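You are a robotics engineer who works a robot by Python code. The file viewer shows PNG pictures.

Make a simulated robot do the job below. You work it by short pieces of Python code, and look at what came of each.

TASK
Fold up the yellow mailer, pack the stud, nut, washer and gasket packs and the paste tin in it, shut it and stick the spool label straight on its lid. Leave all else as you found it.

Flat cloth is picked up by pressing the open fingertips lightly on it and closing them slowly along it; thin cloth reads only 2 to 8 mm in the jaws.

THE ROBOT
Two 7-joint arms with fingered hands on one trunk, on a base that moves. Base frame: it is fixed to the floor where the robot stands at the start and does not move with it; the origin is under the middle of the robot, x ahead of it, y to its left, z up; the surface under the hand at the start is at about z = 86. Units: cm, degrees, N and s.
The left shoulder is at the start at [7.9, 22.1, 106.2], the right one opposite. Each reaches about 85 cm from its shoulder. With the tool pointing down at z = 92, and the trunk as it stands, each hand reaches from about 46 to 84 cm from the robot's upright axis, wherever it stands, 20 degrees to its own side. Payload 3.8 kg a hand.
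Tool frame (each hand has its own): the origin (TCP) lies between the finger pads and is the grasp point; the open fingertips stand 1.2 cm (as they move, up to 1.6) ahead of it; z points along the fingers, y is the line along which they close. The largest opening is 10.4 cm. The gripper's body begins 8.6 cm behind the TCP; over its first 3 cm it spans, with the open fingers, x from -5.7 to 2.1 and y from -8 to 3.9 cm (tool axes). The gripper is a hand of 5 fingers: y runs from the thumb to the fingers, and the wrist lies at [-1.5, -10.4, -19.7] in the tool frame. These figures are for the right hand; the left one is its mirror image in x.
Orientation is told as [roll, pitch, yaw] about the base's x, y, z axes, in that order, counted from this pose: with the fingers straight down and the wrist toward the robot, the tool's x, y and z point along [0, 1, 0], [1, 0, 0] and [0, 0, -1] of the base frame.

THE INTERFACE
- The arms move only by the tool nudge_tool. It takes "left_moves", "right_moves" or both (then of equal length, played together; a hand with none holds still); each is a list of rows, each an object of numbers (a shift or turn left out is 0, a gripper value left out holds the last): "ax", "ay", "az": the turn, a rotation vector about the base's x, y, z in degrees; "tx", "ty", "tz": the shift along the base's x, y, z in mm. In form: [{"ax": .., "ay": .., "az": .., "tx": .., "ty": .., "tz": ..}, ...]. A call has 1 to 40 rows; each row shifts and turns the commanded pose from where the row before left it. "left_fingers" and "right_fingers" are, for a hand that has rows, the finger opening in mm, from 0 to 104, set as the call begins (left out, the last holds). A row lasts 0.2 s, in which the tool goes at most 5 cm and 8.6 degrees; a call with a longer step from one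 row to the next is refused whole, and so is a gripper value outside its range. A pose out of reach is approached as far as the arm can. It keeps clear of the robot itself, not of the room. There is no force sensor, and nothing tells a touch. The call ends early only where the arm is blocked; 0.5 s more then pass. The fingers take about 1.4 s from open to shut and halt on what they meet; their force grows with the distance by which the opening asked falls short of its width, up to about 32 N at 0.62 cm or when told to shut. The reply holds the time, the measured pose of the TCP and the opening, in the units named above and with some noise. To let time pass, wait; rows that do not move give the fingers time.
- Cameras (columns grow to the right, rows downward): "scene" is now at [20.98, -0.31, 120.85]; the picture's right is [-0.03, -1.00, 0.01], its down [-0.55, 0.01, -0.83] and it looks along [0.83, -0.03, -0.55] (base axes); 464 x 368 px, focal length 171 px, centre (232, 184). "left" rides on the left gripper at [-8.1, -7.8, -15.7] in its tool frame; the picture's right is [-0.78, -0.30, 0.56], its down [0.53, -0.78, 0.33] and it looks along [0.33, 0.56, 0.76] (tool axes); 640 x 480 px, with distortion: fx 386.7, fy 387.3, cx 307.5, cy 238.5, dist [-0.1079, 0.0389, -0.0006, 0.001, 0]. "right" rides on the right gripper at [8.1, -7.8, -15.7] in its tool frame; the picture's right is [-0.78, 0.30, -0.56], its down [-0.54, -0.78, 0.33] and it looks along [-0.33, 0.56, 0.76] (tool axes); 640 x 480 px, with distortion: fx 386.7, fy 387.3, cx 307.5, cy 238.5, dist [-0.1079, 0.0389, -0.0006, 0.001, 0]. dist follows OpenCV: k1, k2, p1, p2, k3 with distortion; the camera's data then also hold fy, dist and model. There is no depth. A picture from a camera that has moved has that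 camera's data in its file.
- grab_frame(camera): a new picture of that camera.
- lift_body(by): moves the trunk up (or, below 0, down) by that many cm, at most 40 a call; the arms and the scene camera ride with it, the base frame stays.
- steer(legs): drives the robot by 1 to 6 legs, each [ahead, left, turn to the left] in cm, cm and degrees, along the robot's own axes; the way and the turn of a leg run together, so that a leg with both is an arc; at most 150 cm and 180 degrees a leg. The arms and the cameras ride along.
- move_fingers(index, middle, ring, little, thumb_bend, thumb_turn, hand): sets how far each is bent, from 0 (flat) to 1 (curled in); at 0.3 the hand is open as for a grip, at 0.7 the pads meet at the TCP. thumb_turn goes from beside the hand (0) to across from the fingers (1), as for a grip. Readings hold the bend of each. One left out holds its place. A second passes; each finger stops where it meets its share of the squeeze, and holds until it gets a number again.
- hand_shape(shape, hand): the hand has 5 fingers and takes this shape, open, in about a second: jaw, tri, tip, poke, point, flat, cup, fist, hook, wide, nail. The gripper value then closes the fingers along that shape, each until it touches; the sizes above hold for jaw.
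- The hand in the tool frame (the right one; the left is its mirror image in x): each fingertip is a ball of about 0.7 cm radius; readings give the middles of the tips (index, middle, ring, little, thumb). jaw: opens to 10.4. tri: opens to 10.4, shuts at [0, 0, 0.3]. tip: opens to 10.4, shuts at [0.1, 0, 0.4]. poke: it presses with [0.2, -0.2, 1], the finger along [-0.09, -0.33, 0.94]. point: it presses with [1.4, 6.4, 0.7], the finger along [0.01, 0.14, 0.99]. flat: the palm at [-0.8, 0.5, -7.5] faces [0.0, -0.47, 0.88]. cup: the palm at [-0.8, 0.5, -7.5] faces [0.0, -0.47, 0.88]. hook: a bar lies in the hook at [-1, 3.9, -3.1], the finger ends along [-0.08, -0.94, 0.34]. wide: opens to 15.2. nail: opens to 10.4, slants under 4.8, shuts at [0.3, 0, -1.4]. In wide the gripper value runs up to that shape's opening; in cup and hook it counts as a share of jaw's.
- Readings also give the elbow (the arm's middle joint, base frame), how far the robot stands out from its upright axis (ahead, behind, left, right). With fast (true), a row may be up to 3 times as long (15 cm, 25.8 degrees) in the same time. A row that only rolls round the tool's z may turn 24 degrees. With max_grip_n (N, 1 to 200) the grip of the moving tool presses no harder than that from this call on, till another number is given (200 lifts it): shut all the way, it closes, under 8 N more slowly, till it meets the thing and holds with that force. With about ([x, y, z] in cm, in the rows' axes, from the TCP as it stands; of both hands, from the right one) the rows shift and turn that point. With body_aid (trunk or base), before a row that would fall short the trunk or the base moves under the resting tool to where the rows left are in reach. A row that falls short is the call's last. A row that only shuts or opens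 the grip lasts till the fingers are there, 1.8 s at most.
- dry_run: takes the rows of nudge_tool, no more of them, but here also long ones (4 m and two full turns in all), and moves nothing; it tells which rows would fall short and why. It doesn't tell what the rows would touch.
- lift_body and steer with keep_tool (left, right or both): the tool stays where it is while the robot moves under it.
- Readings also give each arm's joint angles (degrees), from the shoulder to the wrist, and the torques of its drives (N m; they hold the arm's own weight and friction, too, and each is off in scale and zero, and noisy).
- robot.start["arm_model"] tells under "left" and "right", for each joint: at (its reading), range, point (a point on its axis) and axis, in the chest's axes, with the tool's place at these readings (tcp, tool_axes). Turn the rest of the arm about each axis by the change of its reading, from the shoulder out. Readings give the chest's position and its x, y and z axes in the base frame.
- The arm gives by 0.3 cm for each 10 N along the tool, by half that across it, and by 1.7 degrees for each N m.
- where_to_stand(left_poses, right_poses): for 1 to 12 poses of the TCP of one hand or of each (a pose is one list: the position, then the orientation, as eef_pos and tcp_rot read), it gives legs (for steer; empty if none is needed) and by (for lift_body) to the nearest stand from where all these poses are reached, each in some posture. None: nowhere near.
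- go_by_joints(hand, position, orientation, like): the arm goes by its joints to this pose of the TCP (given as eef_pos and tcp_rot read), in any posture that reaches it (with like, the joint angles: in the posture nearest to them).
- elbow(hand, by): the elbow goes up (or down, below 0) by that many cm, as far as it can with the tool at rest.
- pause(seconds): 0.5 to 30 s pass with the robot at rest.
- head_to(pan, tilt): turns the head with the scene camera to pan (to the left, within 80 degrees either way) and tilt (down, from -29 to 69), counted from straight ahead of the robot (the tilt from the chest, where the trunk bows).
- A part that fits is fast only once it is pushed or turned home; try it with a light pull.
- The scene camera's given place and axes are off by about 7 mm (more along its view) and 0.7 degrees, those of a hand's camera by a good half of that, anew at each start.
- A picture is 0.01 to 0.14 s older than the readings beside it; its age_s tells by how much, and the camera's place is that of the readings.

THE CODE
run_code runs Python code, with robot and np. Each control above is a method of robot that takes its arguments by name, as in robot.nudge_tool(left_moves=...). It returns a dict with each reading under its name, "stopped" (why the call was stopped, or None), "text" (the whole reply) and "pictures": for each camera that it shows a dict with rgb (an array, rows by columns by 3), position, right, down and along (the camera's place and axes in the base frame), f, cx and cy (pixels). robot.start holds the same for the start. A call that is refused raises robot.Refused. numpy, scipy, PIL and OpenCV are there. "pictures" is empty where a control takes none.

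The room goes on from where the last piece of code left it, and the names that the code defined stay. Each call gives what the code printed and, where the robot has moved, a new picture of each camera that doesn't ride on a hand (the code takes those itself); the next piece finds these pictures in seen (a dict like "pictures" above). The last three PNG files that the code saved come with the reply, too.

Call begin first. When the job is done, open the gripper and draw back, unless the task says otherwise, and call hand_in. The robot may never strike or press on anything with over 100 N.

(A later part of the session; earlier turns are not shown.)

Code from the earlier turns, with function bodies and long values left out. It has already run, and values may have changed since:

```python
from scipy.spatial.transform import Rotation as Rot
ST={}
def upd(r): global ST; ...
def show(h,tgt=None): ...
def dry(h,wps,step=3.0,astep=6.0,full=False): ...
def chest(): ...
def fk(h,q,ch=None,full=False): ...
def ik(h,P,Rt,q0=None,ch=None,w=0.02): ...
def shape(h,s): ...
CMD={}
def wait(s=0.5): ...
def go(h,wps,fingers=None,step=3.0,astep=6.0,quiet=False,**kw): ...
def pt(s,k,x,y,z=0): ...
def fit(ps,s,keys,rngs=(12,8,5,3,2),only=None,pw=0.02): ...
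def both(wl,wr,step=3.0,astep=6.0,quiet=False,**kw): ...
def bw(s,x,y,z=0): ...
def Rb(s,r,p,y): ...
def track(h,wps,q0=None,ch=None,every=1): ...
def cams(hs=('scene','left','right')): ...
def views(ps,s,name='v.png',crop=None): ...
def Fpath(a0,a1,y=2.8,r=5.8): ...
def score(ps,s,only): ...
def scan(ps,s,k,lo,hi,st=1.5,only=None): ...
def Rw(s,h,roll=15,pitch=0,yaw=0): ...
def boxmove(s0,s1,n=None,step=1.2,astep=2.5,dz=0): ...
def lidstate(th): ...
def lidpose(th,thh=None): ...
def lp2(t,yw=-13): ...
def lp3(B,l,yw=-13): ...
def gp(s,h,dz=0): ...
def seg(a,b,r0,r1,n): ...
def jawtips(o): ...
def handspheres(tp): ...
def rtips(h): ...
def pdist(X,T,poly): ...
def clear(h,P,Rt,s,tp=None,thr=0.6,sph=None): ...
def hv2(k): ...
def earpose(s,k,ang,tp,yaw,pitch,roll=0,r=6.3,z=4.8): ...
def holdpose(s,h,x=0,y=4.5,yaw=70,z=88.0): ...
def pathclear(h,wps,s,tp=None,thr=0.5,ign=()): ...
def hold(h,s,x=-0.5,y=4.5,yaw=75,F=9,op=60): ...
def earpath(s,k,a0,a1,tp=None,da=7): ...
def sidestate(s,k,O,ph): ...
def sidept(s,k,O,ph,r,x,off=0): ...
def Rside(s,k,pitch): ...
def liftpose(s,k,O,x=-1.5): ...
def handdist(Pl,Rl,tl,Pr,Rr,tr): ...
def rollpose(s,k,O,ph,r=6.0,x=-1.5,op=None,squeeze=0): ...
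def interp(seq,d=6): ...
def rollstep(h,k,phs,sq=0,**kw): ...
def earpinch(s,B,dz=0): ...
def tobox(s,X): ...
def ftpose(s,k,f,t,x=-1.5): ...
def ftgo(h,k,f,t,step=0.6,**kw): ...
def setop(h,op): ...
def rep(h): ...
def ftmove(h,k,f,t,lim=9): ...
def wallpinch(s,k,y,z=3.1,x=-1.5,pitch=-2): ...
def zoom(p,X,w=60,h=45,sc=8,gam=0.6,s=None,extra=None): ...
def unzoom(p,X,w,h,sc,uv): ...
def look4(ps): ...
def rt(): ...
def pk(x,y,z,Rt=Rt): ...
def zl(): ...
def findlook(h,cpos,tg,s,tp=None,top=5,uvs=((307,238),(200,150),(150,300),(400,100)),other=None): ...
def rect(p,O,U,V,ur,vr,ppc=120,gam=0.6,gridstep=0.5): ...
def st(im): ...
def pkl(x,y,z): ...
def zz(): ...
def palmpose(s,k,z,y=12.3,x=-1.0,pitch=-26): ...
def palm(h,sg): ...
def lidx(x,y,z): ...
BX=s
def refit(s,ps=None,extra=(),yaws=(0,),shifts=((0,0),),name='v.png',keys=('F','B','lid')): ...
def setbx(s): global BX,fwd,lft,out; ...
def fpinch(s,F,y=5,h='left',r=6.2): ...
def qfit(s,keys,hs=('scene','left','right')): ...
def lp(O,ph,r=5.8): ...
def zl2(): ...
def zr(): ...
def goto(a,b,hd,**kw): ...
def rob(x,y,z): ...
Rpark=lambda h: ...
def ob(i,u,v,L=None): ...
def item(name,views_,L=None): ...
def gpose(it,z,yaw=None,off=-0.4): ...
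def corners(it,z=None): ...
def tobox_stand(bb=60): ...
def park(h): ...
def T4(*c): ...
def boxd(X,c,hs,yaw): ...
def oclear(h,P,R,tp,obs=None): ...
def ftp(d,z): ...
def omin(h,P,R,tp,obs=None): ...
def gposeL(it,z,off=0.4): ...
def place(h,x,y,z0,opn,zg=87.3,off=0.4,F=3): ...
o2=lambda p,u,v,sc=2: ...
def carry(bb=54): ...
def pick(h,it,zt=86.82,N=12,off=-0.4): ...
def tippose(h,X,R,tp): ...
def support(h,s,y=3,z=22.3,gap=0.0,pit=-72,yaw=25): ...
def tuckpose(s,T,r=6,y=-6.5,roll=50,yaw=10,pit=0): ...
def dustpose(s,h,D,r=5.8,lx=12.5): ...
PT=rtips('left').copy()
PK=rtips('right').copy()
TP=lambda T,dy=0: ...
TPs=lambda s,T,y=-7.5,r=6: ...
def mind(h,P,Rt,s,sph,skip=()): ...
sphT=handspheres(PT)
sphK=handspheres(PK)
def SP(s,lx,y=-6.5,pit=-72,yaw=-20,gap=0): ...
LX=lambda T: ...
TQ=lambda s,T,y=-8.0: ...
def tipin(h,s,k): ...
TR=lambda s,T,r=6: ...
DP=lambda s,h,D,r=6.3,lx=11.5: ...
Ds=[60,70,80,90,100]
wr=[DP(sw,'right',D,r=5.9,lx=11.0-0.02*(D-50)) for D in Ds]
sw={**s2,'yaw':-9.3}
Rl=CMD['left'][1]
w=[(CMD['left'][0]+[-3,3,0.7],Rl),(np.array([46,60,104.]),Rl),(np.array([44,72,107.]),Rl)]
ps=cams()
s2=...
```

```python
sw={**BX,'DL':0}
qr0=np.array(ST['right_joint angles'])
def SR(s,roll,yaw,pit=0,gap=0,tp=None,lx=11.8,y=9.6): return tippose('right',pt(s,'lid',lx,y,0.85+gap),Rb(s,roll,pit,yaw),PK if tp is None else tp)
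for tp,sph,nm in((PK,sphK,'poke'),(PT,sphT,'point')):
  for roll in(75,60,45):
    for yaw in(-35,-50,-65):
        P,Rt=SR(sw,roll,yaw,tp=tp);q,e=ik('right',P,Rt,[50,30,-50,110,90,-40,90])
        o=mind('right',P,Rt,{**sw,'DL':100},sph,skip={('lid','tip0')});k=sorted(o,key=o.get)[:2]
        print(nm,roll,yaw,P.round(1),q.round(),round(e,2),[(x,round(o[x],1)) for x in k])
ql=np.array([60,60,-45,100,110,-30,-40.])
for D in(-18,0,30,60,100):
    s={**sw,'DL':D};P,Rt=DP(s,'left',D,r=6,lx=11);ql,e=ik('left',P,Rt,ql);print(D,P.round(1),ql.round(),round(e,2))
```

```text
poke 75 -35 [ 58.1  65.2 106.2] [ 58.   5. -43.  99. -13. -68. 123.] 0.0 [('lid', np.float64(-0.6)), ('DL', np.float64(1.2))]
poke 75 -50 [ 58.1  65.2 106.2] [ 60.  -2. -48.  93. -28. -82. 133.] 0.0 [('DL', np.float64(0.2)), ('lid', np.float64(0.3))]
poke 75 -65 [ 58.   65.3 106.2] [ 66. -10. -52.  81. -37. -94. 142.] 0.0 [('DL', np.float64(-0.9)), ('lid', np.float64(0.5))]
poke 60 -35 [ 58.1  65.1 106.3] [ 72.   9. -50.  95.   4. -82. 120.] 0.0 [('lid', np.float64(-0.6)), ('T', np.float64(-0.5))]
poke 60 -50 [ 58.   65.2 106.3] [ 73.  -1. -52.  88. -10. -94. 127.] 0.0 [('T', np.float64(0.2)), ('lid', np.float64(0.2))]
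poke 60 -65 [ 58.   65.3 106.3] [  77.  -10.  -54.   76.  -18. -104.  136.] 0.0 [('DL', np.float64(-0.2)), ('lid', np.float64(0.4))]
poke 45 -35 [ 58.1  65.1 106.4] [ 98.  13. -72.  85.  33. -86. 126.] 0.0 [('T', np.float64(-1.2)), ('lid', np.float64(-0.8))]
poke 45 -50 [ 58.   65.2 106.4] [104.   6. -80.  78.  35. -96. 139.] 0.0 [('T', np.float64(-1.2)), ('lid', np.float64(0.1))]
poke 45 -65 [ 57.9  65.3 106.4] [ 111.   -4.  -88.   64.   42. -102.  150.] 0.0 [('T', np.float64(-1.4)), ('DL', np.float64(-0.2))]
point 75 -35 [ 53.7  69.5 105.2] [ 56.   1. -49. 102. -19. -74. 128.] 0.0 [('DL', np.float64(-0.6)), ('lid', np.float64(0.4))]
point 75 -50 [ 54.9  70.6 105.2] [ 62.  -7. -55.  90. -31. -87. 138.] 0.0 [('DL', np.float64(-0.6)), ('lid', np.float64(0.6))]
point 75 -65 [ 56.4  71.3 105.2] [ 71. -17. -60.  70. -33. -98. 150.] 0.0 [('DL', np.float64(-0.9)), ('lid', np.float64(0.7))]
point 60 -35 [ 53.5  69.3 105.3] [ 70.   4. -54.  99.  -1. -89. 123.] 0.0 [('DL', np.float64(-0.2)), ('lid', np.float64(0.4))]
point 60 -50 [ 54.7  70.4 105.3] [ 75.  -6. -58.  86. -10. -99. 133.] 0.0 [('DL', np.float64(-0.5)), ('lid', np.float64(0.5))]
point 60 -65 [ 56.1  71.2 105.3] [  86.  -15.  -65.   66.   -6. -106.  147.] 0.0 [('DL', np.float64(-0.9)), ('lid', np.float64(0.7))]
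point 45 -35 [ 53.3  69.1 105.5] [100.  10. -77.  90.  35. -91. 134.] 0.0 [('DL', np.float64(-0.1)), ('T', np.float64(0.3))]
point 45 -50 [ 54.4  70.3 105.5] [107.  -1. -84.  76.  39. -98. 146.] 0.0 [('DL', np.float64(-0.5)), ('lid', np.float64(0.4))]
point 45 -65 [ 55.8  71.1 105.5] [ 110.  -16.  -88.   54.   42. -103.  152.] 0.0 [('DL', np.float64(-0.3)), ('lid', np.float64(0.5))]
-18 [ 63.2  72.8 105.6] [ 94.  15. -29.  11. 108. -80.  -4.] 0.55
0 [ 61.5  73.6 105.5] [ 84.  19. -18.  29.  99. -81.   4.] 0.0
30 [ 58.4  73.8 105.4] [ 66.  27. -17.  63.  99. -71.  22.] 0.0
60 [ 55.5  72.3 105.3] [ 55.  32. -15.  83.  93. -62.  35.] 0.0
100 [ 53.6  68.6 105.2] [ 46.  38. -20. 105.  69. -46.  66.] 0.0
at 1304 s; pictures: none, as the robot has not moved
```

```python
Rl=Rb({'yaw':0},-75,0,0)
w=[(np.array([43,84,108.]),Rb({'yaw':0},-30,-40,-10)),(np.array([44,88,107.]),Rl)]
print(pathclear('left',w,BX,thr=2),dry('left',w))
go('left',w)
go('right',(np.array([43,34,106.]),CMD['right'][1]))
goto(-5.5,65.5,-9)
shape('left','poke');shape('right','point');wait(1.0)
print(rtips('left').round(1)[[0,4]],rtips('right').round(1)[[0,4]])
s2,ps=qfit(BX,['lid','T','DL','DR']);views(ps,s2);show('left');show('right')
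```

```text
True every row is in reach
left [ 43.91  87.96 106.76] [-75.4  -0.4  -0.1] err [-0.09 -0.04 -0.24] open 0.0 q [ 63  89 -53  99 163 -44   2]
right [ 43.1   33.87 106.04] [74.9  0.1 -9.9] err [ 0.1  -0.13  0.04] open 0.0 q [ 64  99 -58 119 165 -20   5]
base (array([-5.5, 65.3]), -8.899999999999999)
[[ 0.3  0.   0.3]
 [ 0.6 -0.3 -4.2]] [[ 1.3  5.9  0.3]
 [ 1.8  3.1 -2.7]]
fit {'a': 49.61, 'b': 57.06, 'yaw': -9.62, 'lid': -0.03, 'T': 67.44, 'DL': -3.07, 'DR': 60.68} n 1442 med 0.56
left [ 50.98  86.08 106.89] [-75.2  -0.4  -9.7]  open 0.0 q [ 63  89 -53  99 163 -44   2]
right [ 41.16  33.19 106.01] [ 75.1   0.1 -19.6]  open 0.0 q [ 65  99 -59 119 165 -20   5]
at 1316 s; pictures: scene, v.png
```

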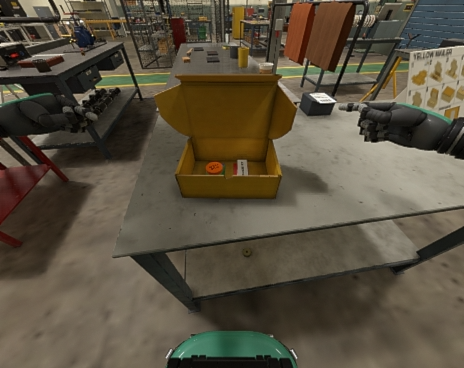

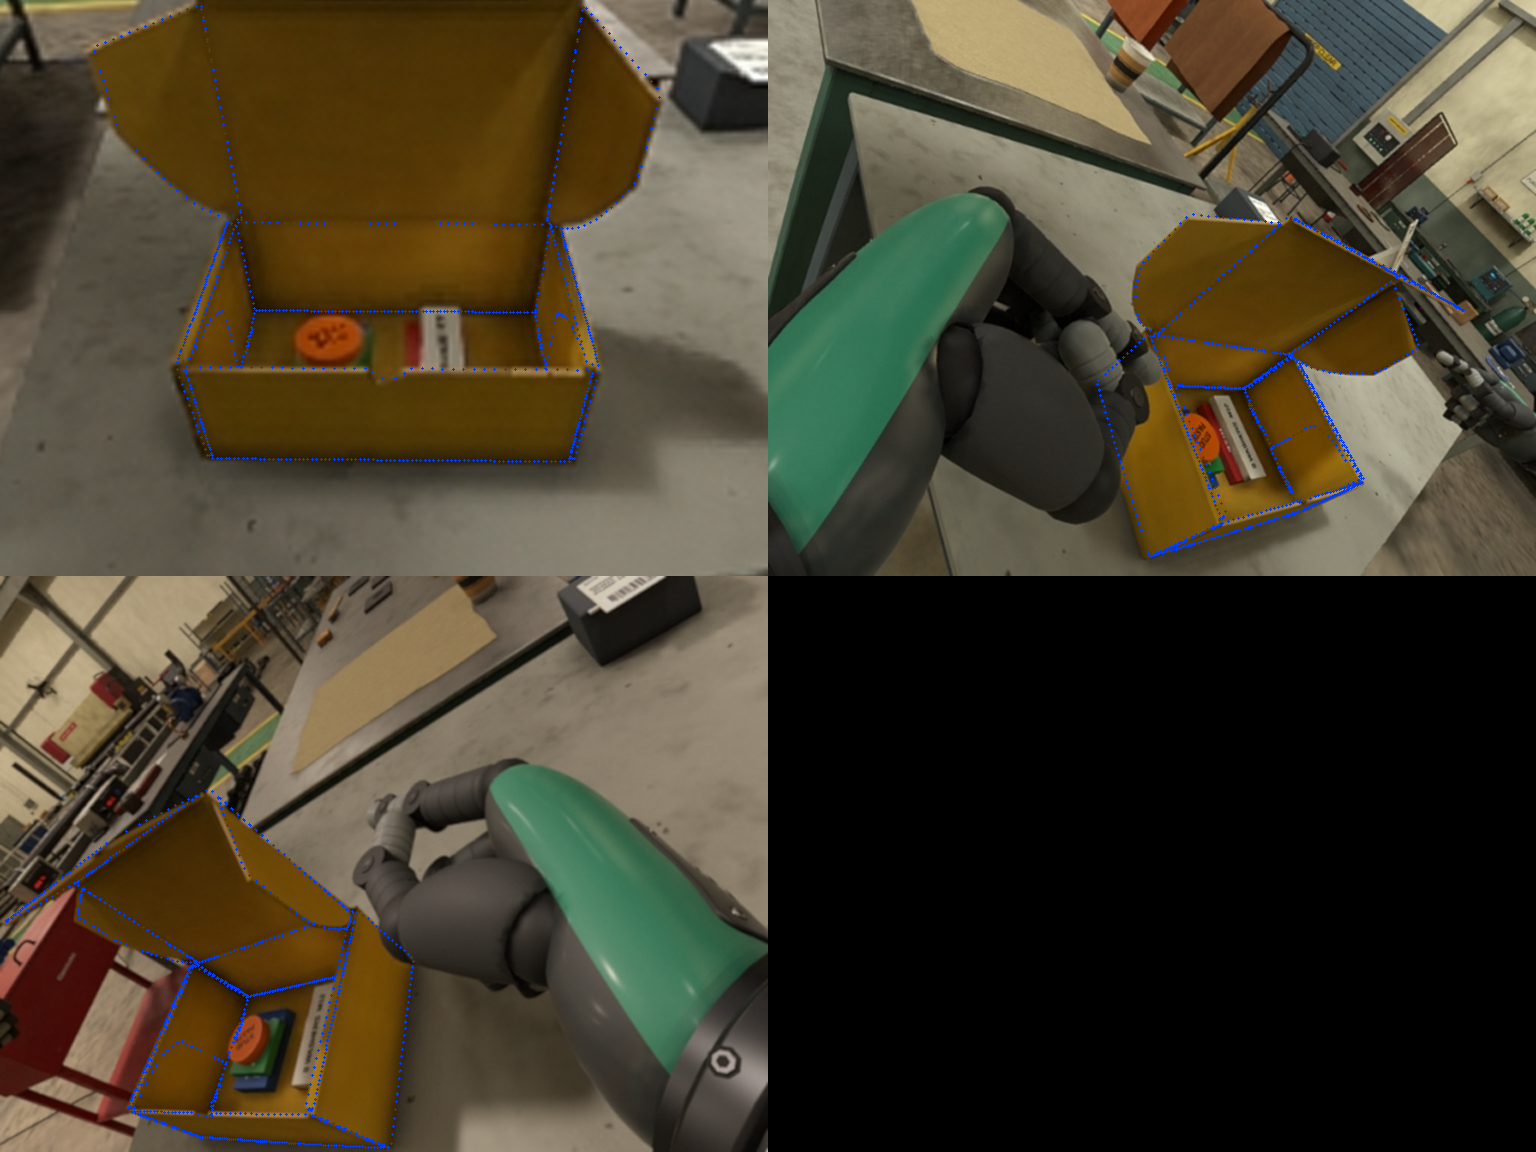

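```python
setbx(s2);sw={**BX,'DL':-1,'lid':1}
wait(0.5);PT=rtips('right').copy();PK=rtips('left').copy();print(PT[0],PK[0])
def SPr(s,lx,y=9.6,pit=-70,yaw=15,gap=0): return tippose('right',pt(s,'lid',lx,y,0.85+gap),Rb(s,0,pit,yaw),PT)
Ps,Rs=SPr(sw,12.3,gap=1.2)
Pp=bw(sw,-7,-4,20)
for q0 in([65,25,-73,110,132,45,86],[25,25,-25,120,-20,-18,-45],[25,25,-25,120,20,-18,45]):
    q,e=ik('right',Pp,Rs,q0);q2,e2=ik('right',Ps,Rs,q);print(q.round(),round(e,2),q2.round(),round(e2,2))
q,e=ik('right',Pp,Rs,[65,25,-73,110,132,45,86]);qa=np.array(ST['right_joint angles'])
for t in np.linspace(0,1,9):
    p,r=fk('right',qa+(q-qa)*t,chest());print('   ',round(t,2),p.round(1),clear('right',p,r,BX,PT,thr=3))
w=[(bw(sw,-9,-18,21),Rb(sw,40,-40,15)),(Pp,Rs),(Ps,Rs)]
print(pathclear('right',w,sw,thr=0.8));print(dry('right',w));track('right',w)
```

```text
[1.33 5.93 0.26] [0.32 0.05 0.32]
[  48.   47.  -60.  143.  138.   64. -102.] 0.05 [  48.   15.  -58.  107.  127.   50. -103.] 0.0
[ 16.  23. -35. 143. -39. -42.  48.] 0.05 [ 45.  14. -56. 107. -54. -48.  75.] 0.0
[ 19.  27. -37. 143. -41. -45.  53.] 0.05 [ 48.  15. -58. 107. -53. -50.  77.] 0.0
    0.0 [ 41.   33.2 106. ] 
    0.12 [ 42.9  37.3 103.6] 
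    0.25 [ 44.2  41.3 102. ] DR:tip0 0.1,f0 0.6,tip4 3.0
    0.38 [ 45.1  45.  101.2] DR:f0 0.6,tip0 2.2,f1 2.2,f2 2.6
    0.5 [ 45.4  48.4 101.1] DR:f3 2.6
    0.62 [ 45.3  51.1 101.8] 
    0.75 [ 44.7  53.1 103.1] 
    0.88 [ 43.6  54.2 104.6] 
    1.0 [ 42.1  54.3 106.1] 
True
right hand would fall short: row 12, 13, 14, 15, 16, 17, 18 (row 12: joint 4 at its end (1 is at the shoulder); short by 0.4 cm and 1.0 degrees; another posture of the arm reaches the last pose; with body_aid the robot looks for a place from which the rows are in reach)
[ 37.7  40.8 107.1] [ 40. -40.   5.] [ 119  100 -107  133  144  -14  -26] e 0.00 elb [ -9.  14. 109.]
[ 42.   54.3 106.1] [  0. -70.   5.] [ 53  49 -65 143 139  66 -99] e 0.05 elb [ 9. 20. 96.]
[ 55.1  64.  101.5] [  0. -70.   5.] [  48   15  -58  107  127   50 -103] e 0.00 elb [15. 35. 89.]
at 1317 s; pictures: scene
```

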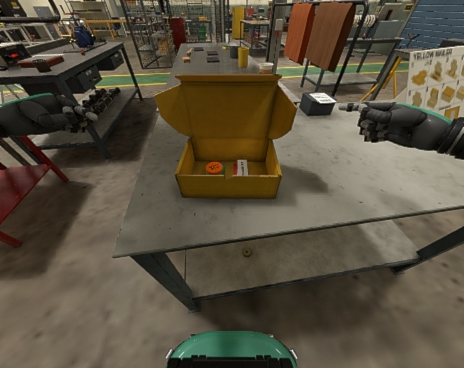

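```python
def TW(s,x,y,z,Rt,h='right',tp=None): return tippose(h,bw(s,x,y,z),Rt,PT if tp is None else tp)
Ra=Rb(sw,75,0,-12)
from scipy.spatial.transform import Slerp
def sl(Ra,Rb_,t): return Slerp([0,1],Rot.from_matrix([Ra,Rb_]))([t]).as_matrix()[0]
w=[TW(sw,-1.5,-22,20,Ra),TW(sw,-1.5,-6,20,Ra),TW(sw,1,0,20,sl(Ra,Rs,0.25)),TW(sw,3,4,20,sl(Ra,Rs,0.5)),TW(sw,4.5,7,20.5,sl(Ra,Rs,0.75)),(Ps,Rs)]
print(pathclear('right',w,sw,thr=0.8));print(dry('right',w));track('right',w)
P,Rt=DP(sw,'left',-18,r=6,lx=11.0)
wl=[(P+[0,7,0],Rt),(P,Rt)]
print(pathclear('left',wl,sw,thr=0.6));print(dry('left',wl));track('left',wl)
```

```text
True
every row is in reach
[ 38.7  37.2 104.9] [ 75.   0. -22.] [ 107  101 -100  130  133  -14   33] e 0.00 elb [-10.  14. 110.]
[ 41.4  53.  104.9] [ 75.   0. -22.] [ 148   65 -146  138  163   24   18] e 0.73 elb [  4.  16. 119.]
[ 45.5  58.5 103.2] [ 64. -18. -26.] [ 145   37 -146  133  163   51   18] e 1.74 elb [ 14.  24. 126.]
[ 49.   61.4 101.9] [ 52. -37. -26.] [ 47  30 -53 126 163  56 -84] e 0.92 elb [12. 28. 91.]
[ 52.   63.1 101.4] [ 35. -55. -20.] [ 46  21 -55 117 147  54 -98] e 0.00 elb [14. 32. 89.]
[ 55.1  64.  101.5] [  0. -70.   5.] [  47   15  -58  107  127   49 -103] e 0.00 elb [15. 35. 89.]
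  row 14 [ 63.2  72.6 105.5] ['DL:th 0.5']
False
every row is in reach
[ 63.2  79.6 105.5] [-75.   0. -18.] [ 66  38 -18  58 109 -74  16] e 0.00 elb [ 28. 101. 100.]
[ 63.2  72.6 105.5] [-75.   0. -18.] [ 64  30 -15  64  99 -70  22] e 0.00 elb [28. 97. 98.]
at 1317 s; pictures: scene
```

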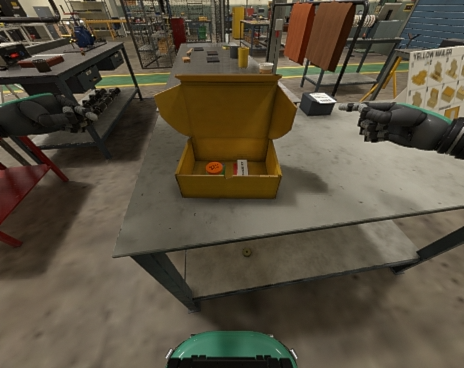

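```python
upd(robot.elbow(hand='right',by=-12));show('right');print(ST['right_elbow'])
go('right',w[:2]);print(ST['right_elbow'])
go('right',w[2:]);print(ST['right_elbow'])
go('left',wl)
s2,ps=qfit(sw,['lid','T','DL','DR']);views(ps,s2)
print(tipin('right',s2,'lid'),tipin('left',s2,'DL'))
```

```text
right [ 40.95  33.14 105.99] [ 75.1   0.1 -19.6]  open 0.0 q [ 161  104 -146  119  126  -29   36]
[-1.31, 16.77, 104.7]
right [ 41.45  52.93 104.97] [ 75.    0.2 -21.6] err [ 0.06 -0.1   0.07] open 0.0 q [ 116   75 -110  139   15  -24  159]
[8.48, 11.61, 112.24]
right [ 54.94  63.97 101.49] [  0.3 -70.1   5.4] err [-0.14  0.   -0.01] open 0.0 q [ 108   18 -118  107  -24  -83  120]
[35.42, 19.46, 113.03]
left [ 63.05  72.81 105.46] [-75.    0.3 -17.7] err [-0.17  0.16 -0.08] open 0.0 q [ 82  49 -60  65 140 -53  11]
fit {'a': 49.73, 'b': 57.26, 'yaw': -9.83, 'lid': 1.67, 'T': 64.43, 'DL': -1.58, 'DR': 60.42} n 671 med 0.26
[12.32  9.38  2.19] [  5.46 -10.9   -2.28]
at 1327 s; pictures: scene, v.png
```

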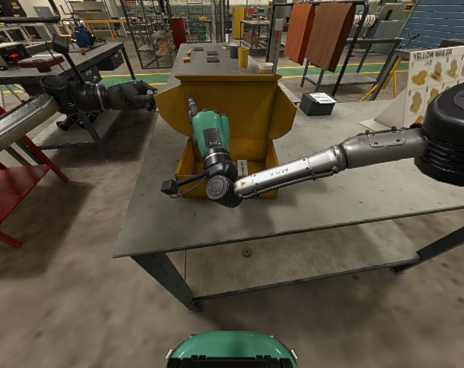

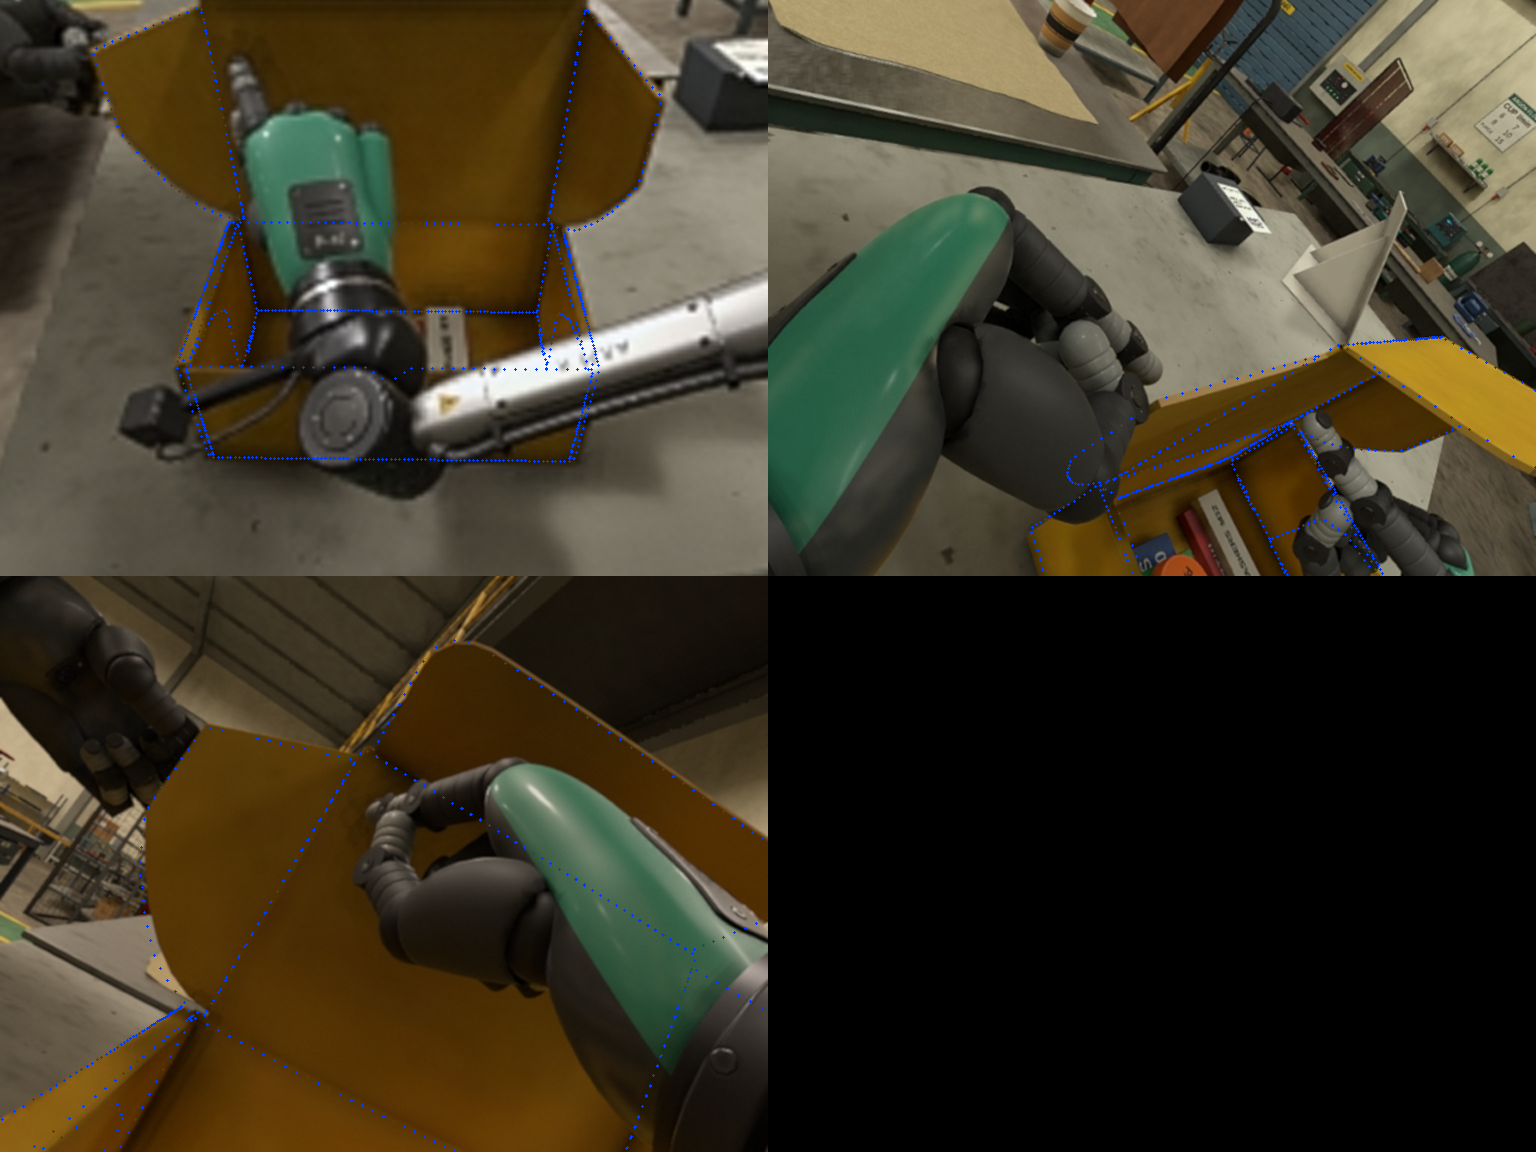

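```python
sw={**s2,'lid':1.3}
go('right',SPr(sw,12.3,gap=0.0),step=1)
go('left',[DP(sw,'left',D,r=6.0,lx=10.9) for D in range(-5,56,10)],step=0.8)
s2,ps=qfit({**sw,'DL':50},['lid','T','DL']);views(ps,s2)
print(tipin('right',s2,'lid'),tipin('left',s2,'DL'))
```

```text
right [ 56.27  64.12 101.68] [  0.5 -70.    4.8] err [-0.07  0.17  0.17] open 0.0 q [ 108   16 -118  104  -23  -82  121]
left [ 55.96  72.81 105.42] [-74.8  -0.1  -6.1] err [-0.09  0.09  0.13] open 0.0 q [ 77  71 -63 102 132 -26  30]
fit {'a': 49.2, 'b': 56.95, 'yaw': -7.47, 'lid': -2.85, 'T': 67.99, 'DL': 46.96} n 692 med 0.43
[12.84  9.75  1.27] [  6.17 -10.61  -0.36]
at 1331 s; pictures: scene, v.png
```

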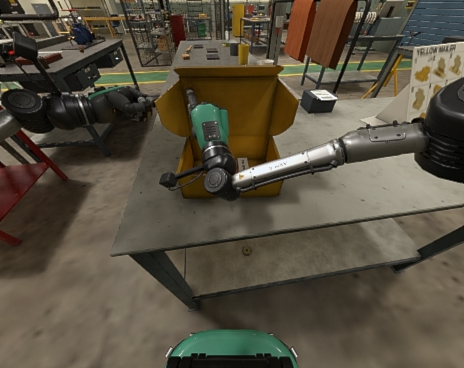

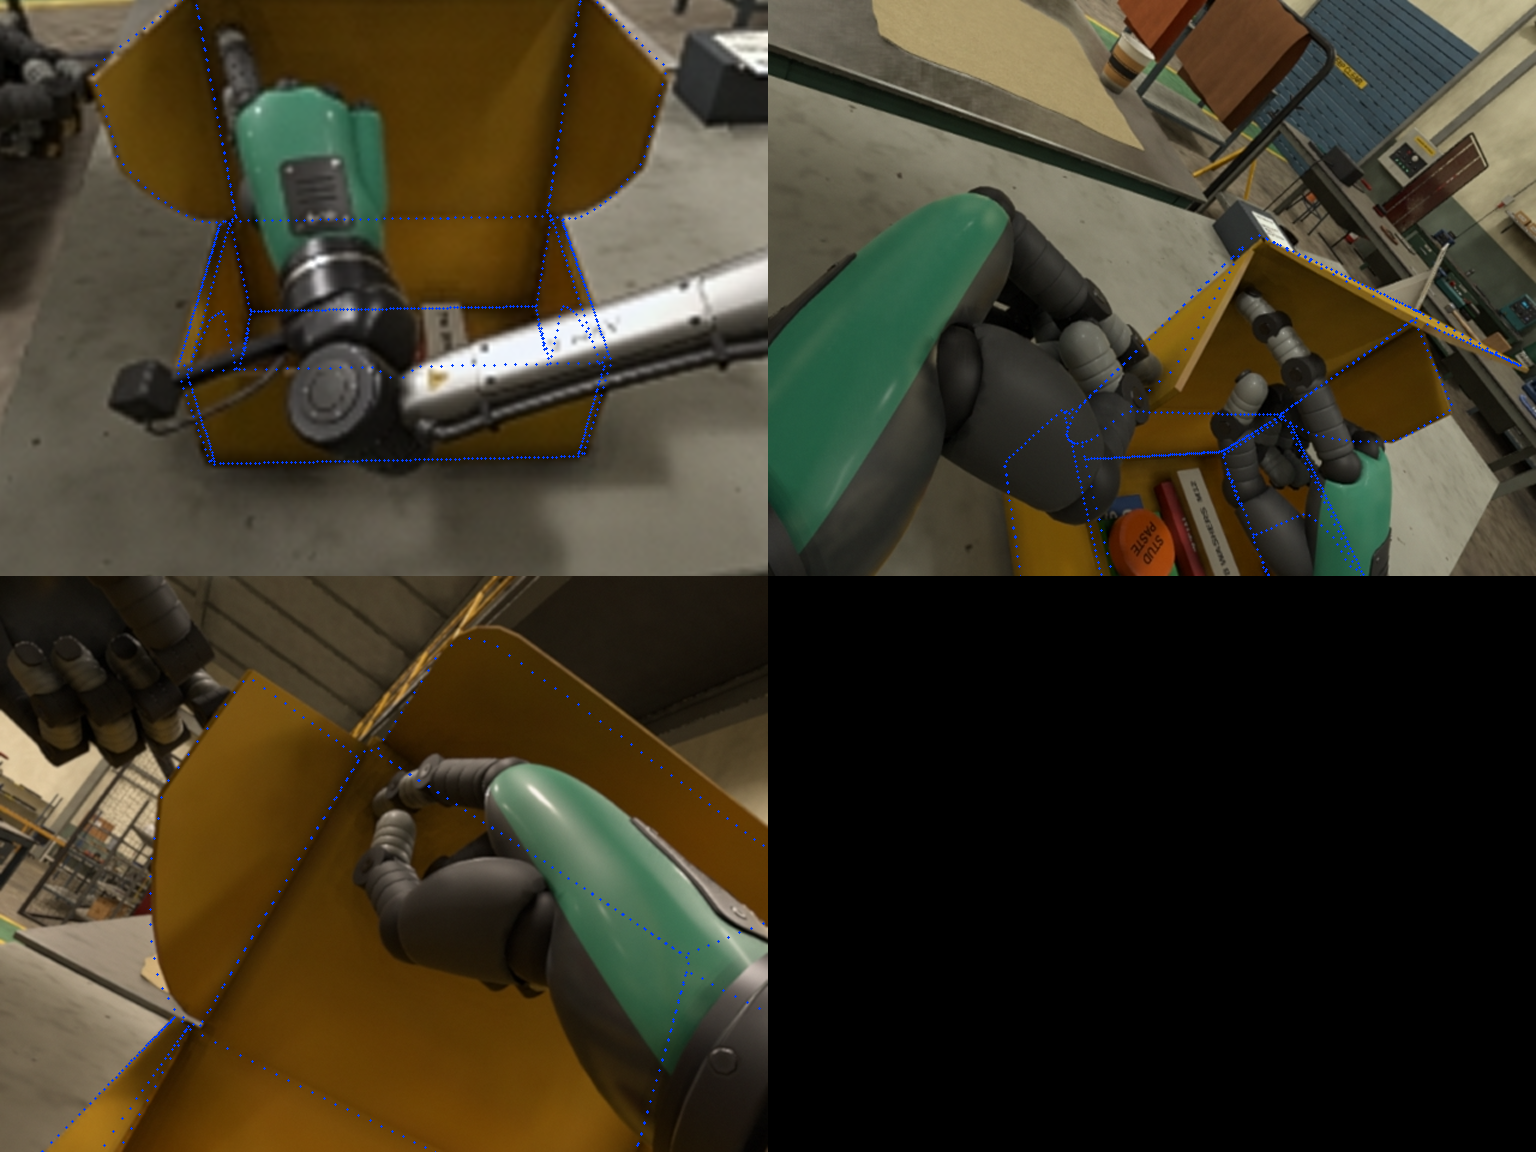

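```python
s3=fit(ps,{**s2,'lid':0,'T':66,'DL':52},['a','b','yaw','lid','T','DL'])
sw={**s3,'lid':-0.8,'a':49.3}
print(tipin('right',sw,'lid'),tipin('left',sw,'DL'))
Ds=[60,70,80,90,100]
wl=[DP(sw,'left',D,r=6.0,lx=10.6-0.015*(D-50)) for D in Ds]
for D,w_ in zip(Ds,wl): print(D,clear('left',*w_,{**sw,'DL':D},PK),'||',clear('right',*CMD['right'],{**sw,'DL':D},rtips('right')),handdist(*w_,PK,*CMD['right'],PT))
go('left',wl,step=0.8)
ps=cams()
for D in(92,100): s2=fit(ps,{**sw,'DL':D},['a','b','yaw','lid','T','DL'])
views(ps,s2)
print(tipin('right',s2,'lid'),tipin('left',s2,'DL'))
```

```text
fit {'a': 49.16, 'b': 56.95, 'yaw': -7.19, 'lid': -2.88, 'T': 67.59, 'DL': 48.53} n 708 med 0.48
[12.87  9.7   0.87] [  5.87 -10.75  -0.74]
60 DL:tip0 -0.0 || lid:tip0 -0.2 tip0-tip4 4.8
70 DL:tip0 -0.0 || lid:tip0 -0.2 tip0-th 4.0
80 DL:tip0 -0.0 || lid:tip0 -0.2 tip0-th 3.1
90 DL:tip0 -0.0 || lid:tip0 -0.2 tip0-th 2.2
100 DL:tip0 -0.0 || lid:tip0 -0.2 tip0-th 1.3
left [ 52.87  68.61 104.52] [-74.7   0.   12.6] err [-0.16  0.11  0.09] open 0.0 q [ 80  74 -70 125  32 -24 134]
fit {'a': 49.25, 'b': 56.96, 'yaw': -7.28, 'lid': -1.88, 'T': 64.74, 'DL': 97.96} n 609 med 0.34
fit {'a': 49.24, 'b': 56.96, 'yaw': -7.29, 'lid': -0.1, 'T': 62.36, 'DL': 97.3} n 613 med 0.46
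[12.82  9.63  0.54] [ 5.81 -9.91 -0.6 ]
at 1334 s; pictures: scene, v.png
```

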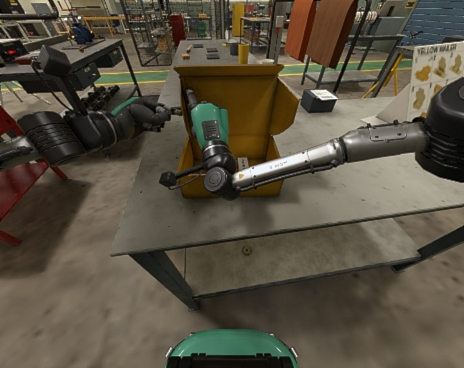

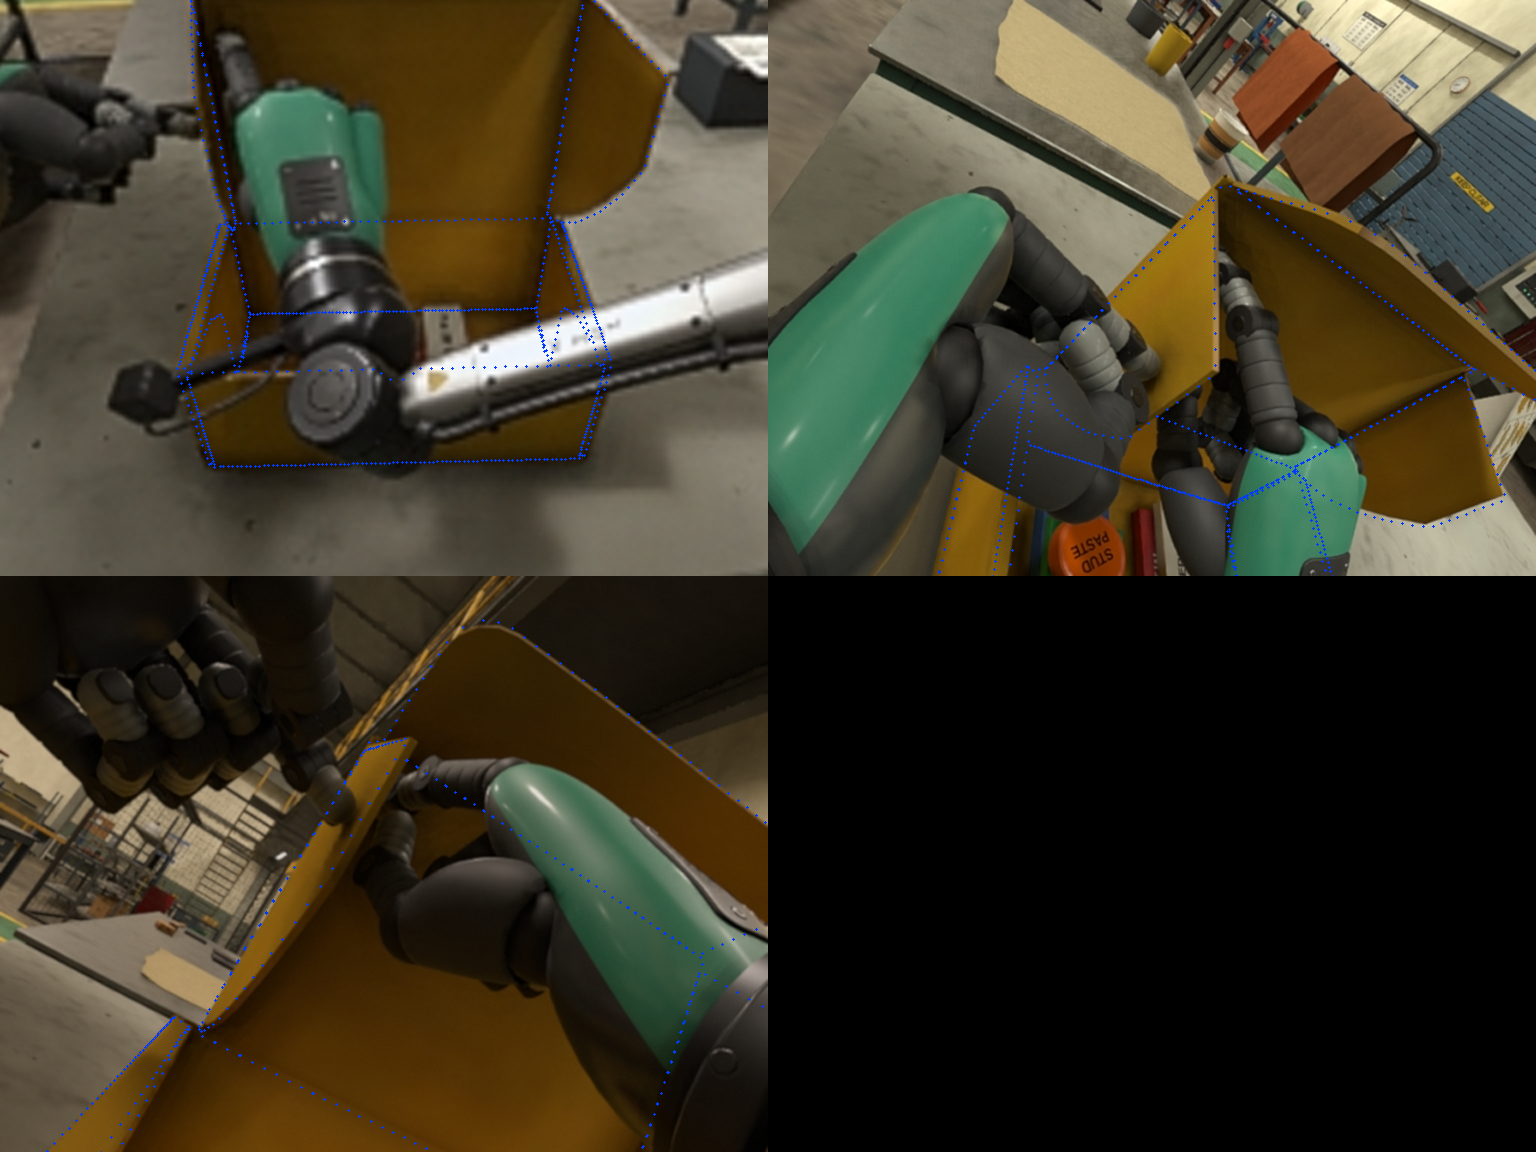

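```python
sw={**s2,'lid':0,'T':66}
go('left',[DP(sw,'left',D,r=5.9,lx=9.9) for D in (85,70,55,40)],step=1.2)
sw={**sw,'DL':60}
wb=[SPr(sw,12.3,gap=2.5,y=8),TW(sw,4.5,6,20.5,sl(Ra,Rs,0.75)),TW(sw,3,4,20,sl(Ra,Rs,0.5)),TW(sw,1,0,20,sl(Ra,Rs,0.25)),TW(sw,-1.5,-6,20,Ra),TW(sw,-1.5,-22,20,Ra),TW(sw,6,-24,20,Rb(sw,75,0,-5))]
print(pathclear('right',wb,sw,thr=0.5,ign=('lid',)));print(dry('right',wb))
go('right',wb)
shape('right','poke');wait(1.0)
print(rtips('right').round(1)[0],rtips('left').round(1)[0]);print(ST['right_elbow'],ST['left_elbow'])
s2,ps=qfit(sw,['lid','T','DL','DR']);views(ps,s2)
```

```text
left [ 56.51  73.52 104.4 ] [-74.7  -0.1  -6.7] err [-0.01  0.11  0.01] open 0.0 q [ 51  60 -30  99 112 -39  38]
True
every row is in reach
right [ 46.41  33.13 104.72] [ 75.   0. -12.] err [ 0.19  0.06 -0.18] open 0.0 q [ 120   83 -113  103  165  -30    3]
[ 0.2 -0.1  0.3] [0.2 0.2 0.3]
[4.83, 12.7, 110.73] [61.83, 91.42, 99.58]
fit {'a': 49.29, 'b': 57.0, 'yaw': -6.89, 'lid': -0.51, 'T': 66.48, 'DL': 65.62, 'DR': 59.63} n 1106 med 0.52
at 1346 s; pictures: scene, v.png
```

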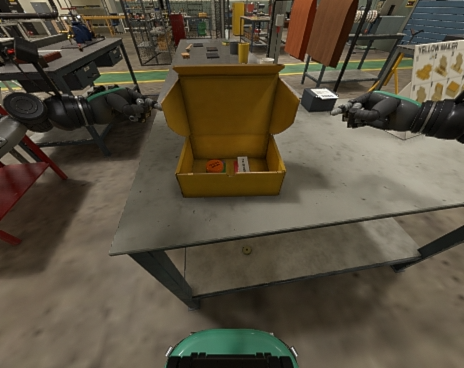

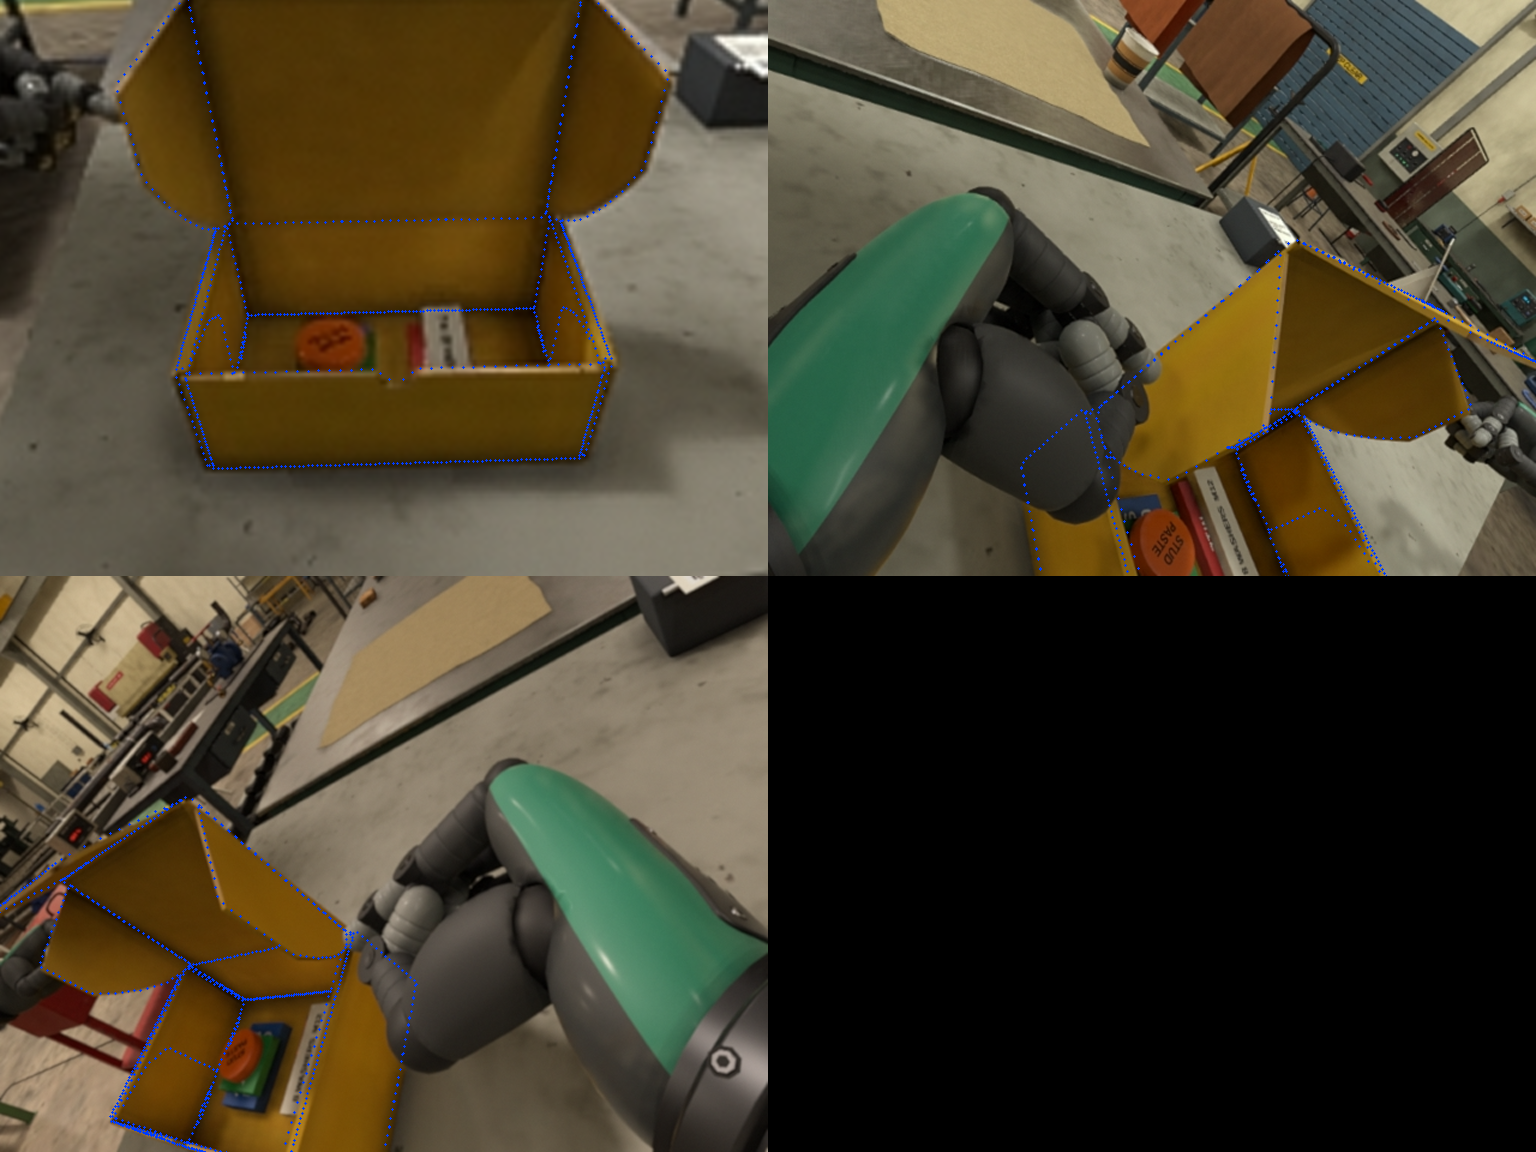

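```python
setbx(s2);sw={**BX,'lid':0}
PK=(rtips('left')+rtips('right'))/2;sphK=handspheres(PK)
def DQ(s,h,D,lid,r=5.3,lx=11.3,yaw=6,roll=72):
    k='DL' if h=='left' else 'DR';sg=1 if h=='left' else -1
    return tippose(h,pt({**s,k:D,'lid':lid},k,r,-lx*sg,-0.80),Rb(s,-roll*sg,-0.25*lid,sg*yaw),PK)
ql=np.array(ST['left_joint angles']);qr=np.array(ST['right_joint angles'])
seq=[(45,0),(60,0),(80,0),(103,0),(103,15),(103,30),(101,45),(99,56)]
for D,lid in seq:
    s={**sw,'DL':max(D,64),'DR':max(D,60),'lid':lid}
    a=DQ(sw,'left',D,lid);b=DQ(sw,'right',D,lid);ql,e=ik('left',*a,ql);qr,e2=ik('right',*b,qr)
    print(D,lid,ql.round(),round(e,2),qr.round(),round(e2,2),clear('left',*a,s,PK,thr=0.8),'||',clear('right',*b,s,PK,thr=0.8))
print(dry('left',[DQ(sw,'left',*x) for x in seq]),dry('right',[DQ(sw,'right',*x) for x in seq]))
print(pathclear('right',[DQ(sw,'right',45,0)],sw),pathclear('left',[DQ(sw,'left',45,0)],sw))
```

```text
45 0 [ 45.  51. -16. 106.  87. -47.  57.] 0.0 [ 69.  65. -49. 100. 114. -33.  43.] 0.0  || 
60 0 [ 42.  48. -12. 109.  82. -49.  60.] 0.0 [ 51.  55. -24. 103.  96. -44.  52.] 0.0 DL:tip0 0.3 || DR:tip0 -0.0,f0 0.8
80 0 [ 42.  48. -14. 112.  79. -48.  64.] 0.0 [ 46.  47. -15. 106.  86. -50.  56.] 0.0 DL:tip0 -0.0,f0 0.7 || DR:tip0 -0.0,f0 0.7
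103 0 [ 44.  48. -17. 114.  76. -47.  68.] 0.0 [ 46.  45. -17. 108.  82. -50.  59.] 0.0 DL:tip0 -0.0,f0 0.6 || DR:tip0 -0.0,f0 0.6
103 15 [ 34.  50. -12. 120.  73. -42.  66.] 0.0 [ 36.  45. -11. 115.  80. -47.  56.] 0.0 DL:tip0 -0.0,f0 0.6 || DR:tip0 -0.0,f0 0.6
103 30 [ 23.  49.  -8. 125.  71. -37.  61.] 0.0 [ 25.  43.  -6. 120.  79. -44.  50.] 0.0 DL:tip0 -0.0,f0 0.6 || DR:tip0 -0.0,f0 0.6
101 45 [ 14.  48.  -5. 127.  73. -31.  52.] 0.0 [ 17.  39.  -1. 122.  80. -42.  39.] 0.0 DL:tip0 -0.0,f0 0.6 || DR:tip0 -0.0,f0 0.6
99 56 [  9.  45.  -4. 126.  76. -28.  42.] 0.0 [ 12.  34.   1. 121.  83. -41.  30.] 0.0 DL:tip0 -0.0,f0 0.6 || DR:tip0 -0.0,f0 0.6
every row is in reach every row is in reach
True True
at 1346 s; pictures: scene
```

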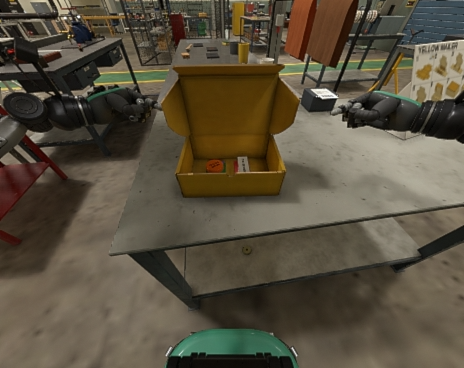

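```python
both([DQ(sw,'left',45,0)],[DQ(sw,'right',42,0)])
upd(robot.elbow(hand='right',by=-12));show('right');print(ST['right_elbow'])
Ds=[55,65,75,85,95,103]
both([DQ(sw,'left',D,0) for D in Ds],[DQ(sw,'right',D,0) for D in Ds],step=0.8)
s2,ps=qfit({**sw,'DL':102,'DR':102},['lid','T','DL','DR']);views(ps,s2)
print(tipin('left',s2,'DL'),tipin('right',s2,'DR'))
```

```text
left [ 56.26  72.82 105.93] [-71.8   0.   -0.9] err [-0.07  0.12  0.03] open 0.0 q [ 56  64 -35 106  99 -34  56]
right [ 52.9   39.82 105.58] [ 71.9   0.  -13.1] err [ 0.31 -0.07 -0.32] open 0.0 q [107  69 -97  98 146 -22  22]
right [ 52.69  39.85 105.55] [ 72.   -0.1 -13.1]  open 0.0 q [ 56  57 -30  99 102 -42  47]
[13.75, 12.87, 99.77]
left [ 53.55  68.46 105.79] [-71.8   0.   -0.9] err [-0.06  0.19 -0.11] open 0.0 q [ 58  64 -38 114  84 -32  72]
right [ 50.96  44.84 105.8 ] [ 71.9  -0.1 -13.1] err [ 0.16 -0.19 -0.1 ] open 0.0 q [ 56  58 -34 108  92 -37  60]
fit {'a': 49.24, 'b': 57.04, 'yaw': -7.11, 'lid': 2.44, 'T': 59.81, 'DL': 103.51, 'DR': 101.61} n 863 med 0.39
[  4.9  -11.41  -0.9 ] [ 4.52 11.44 -0.71]
at 1352 s; pictures: scene, v.png
```

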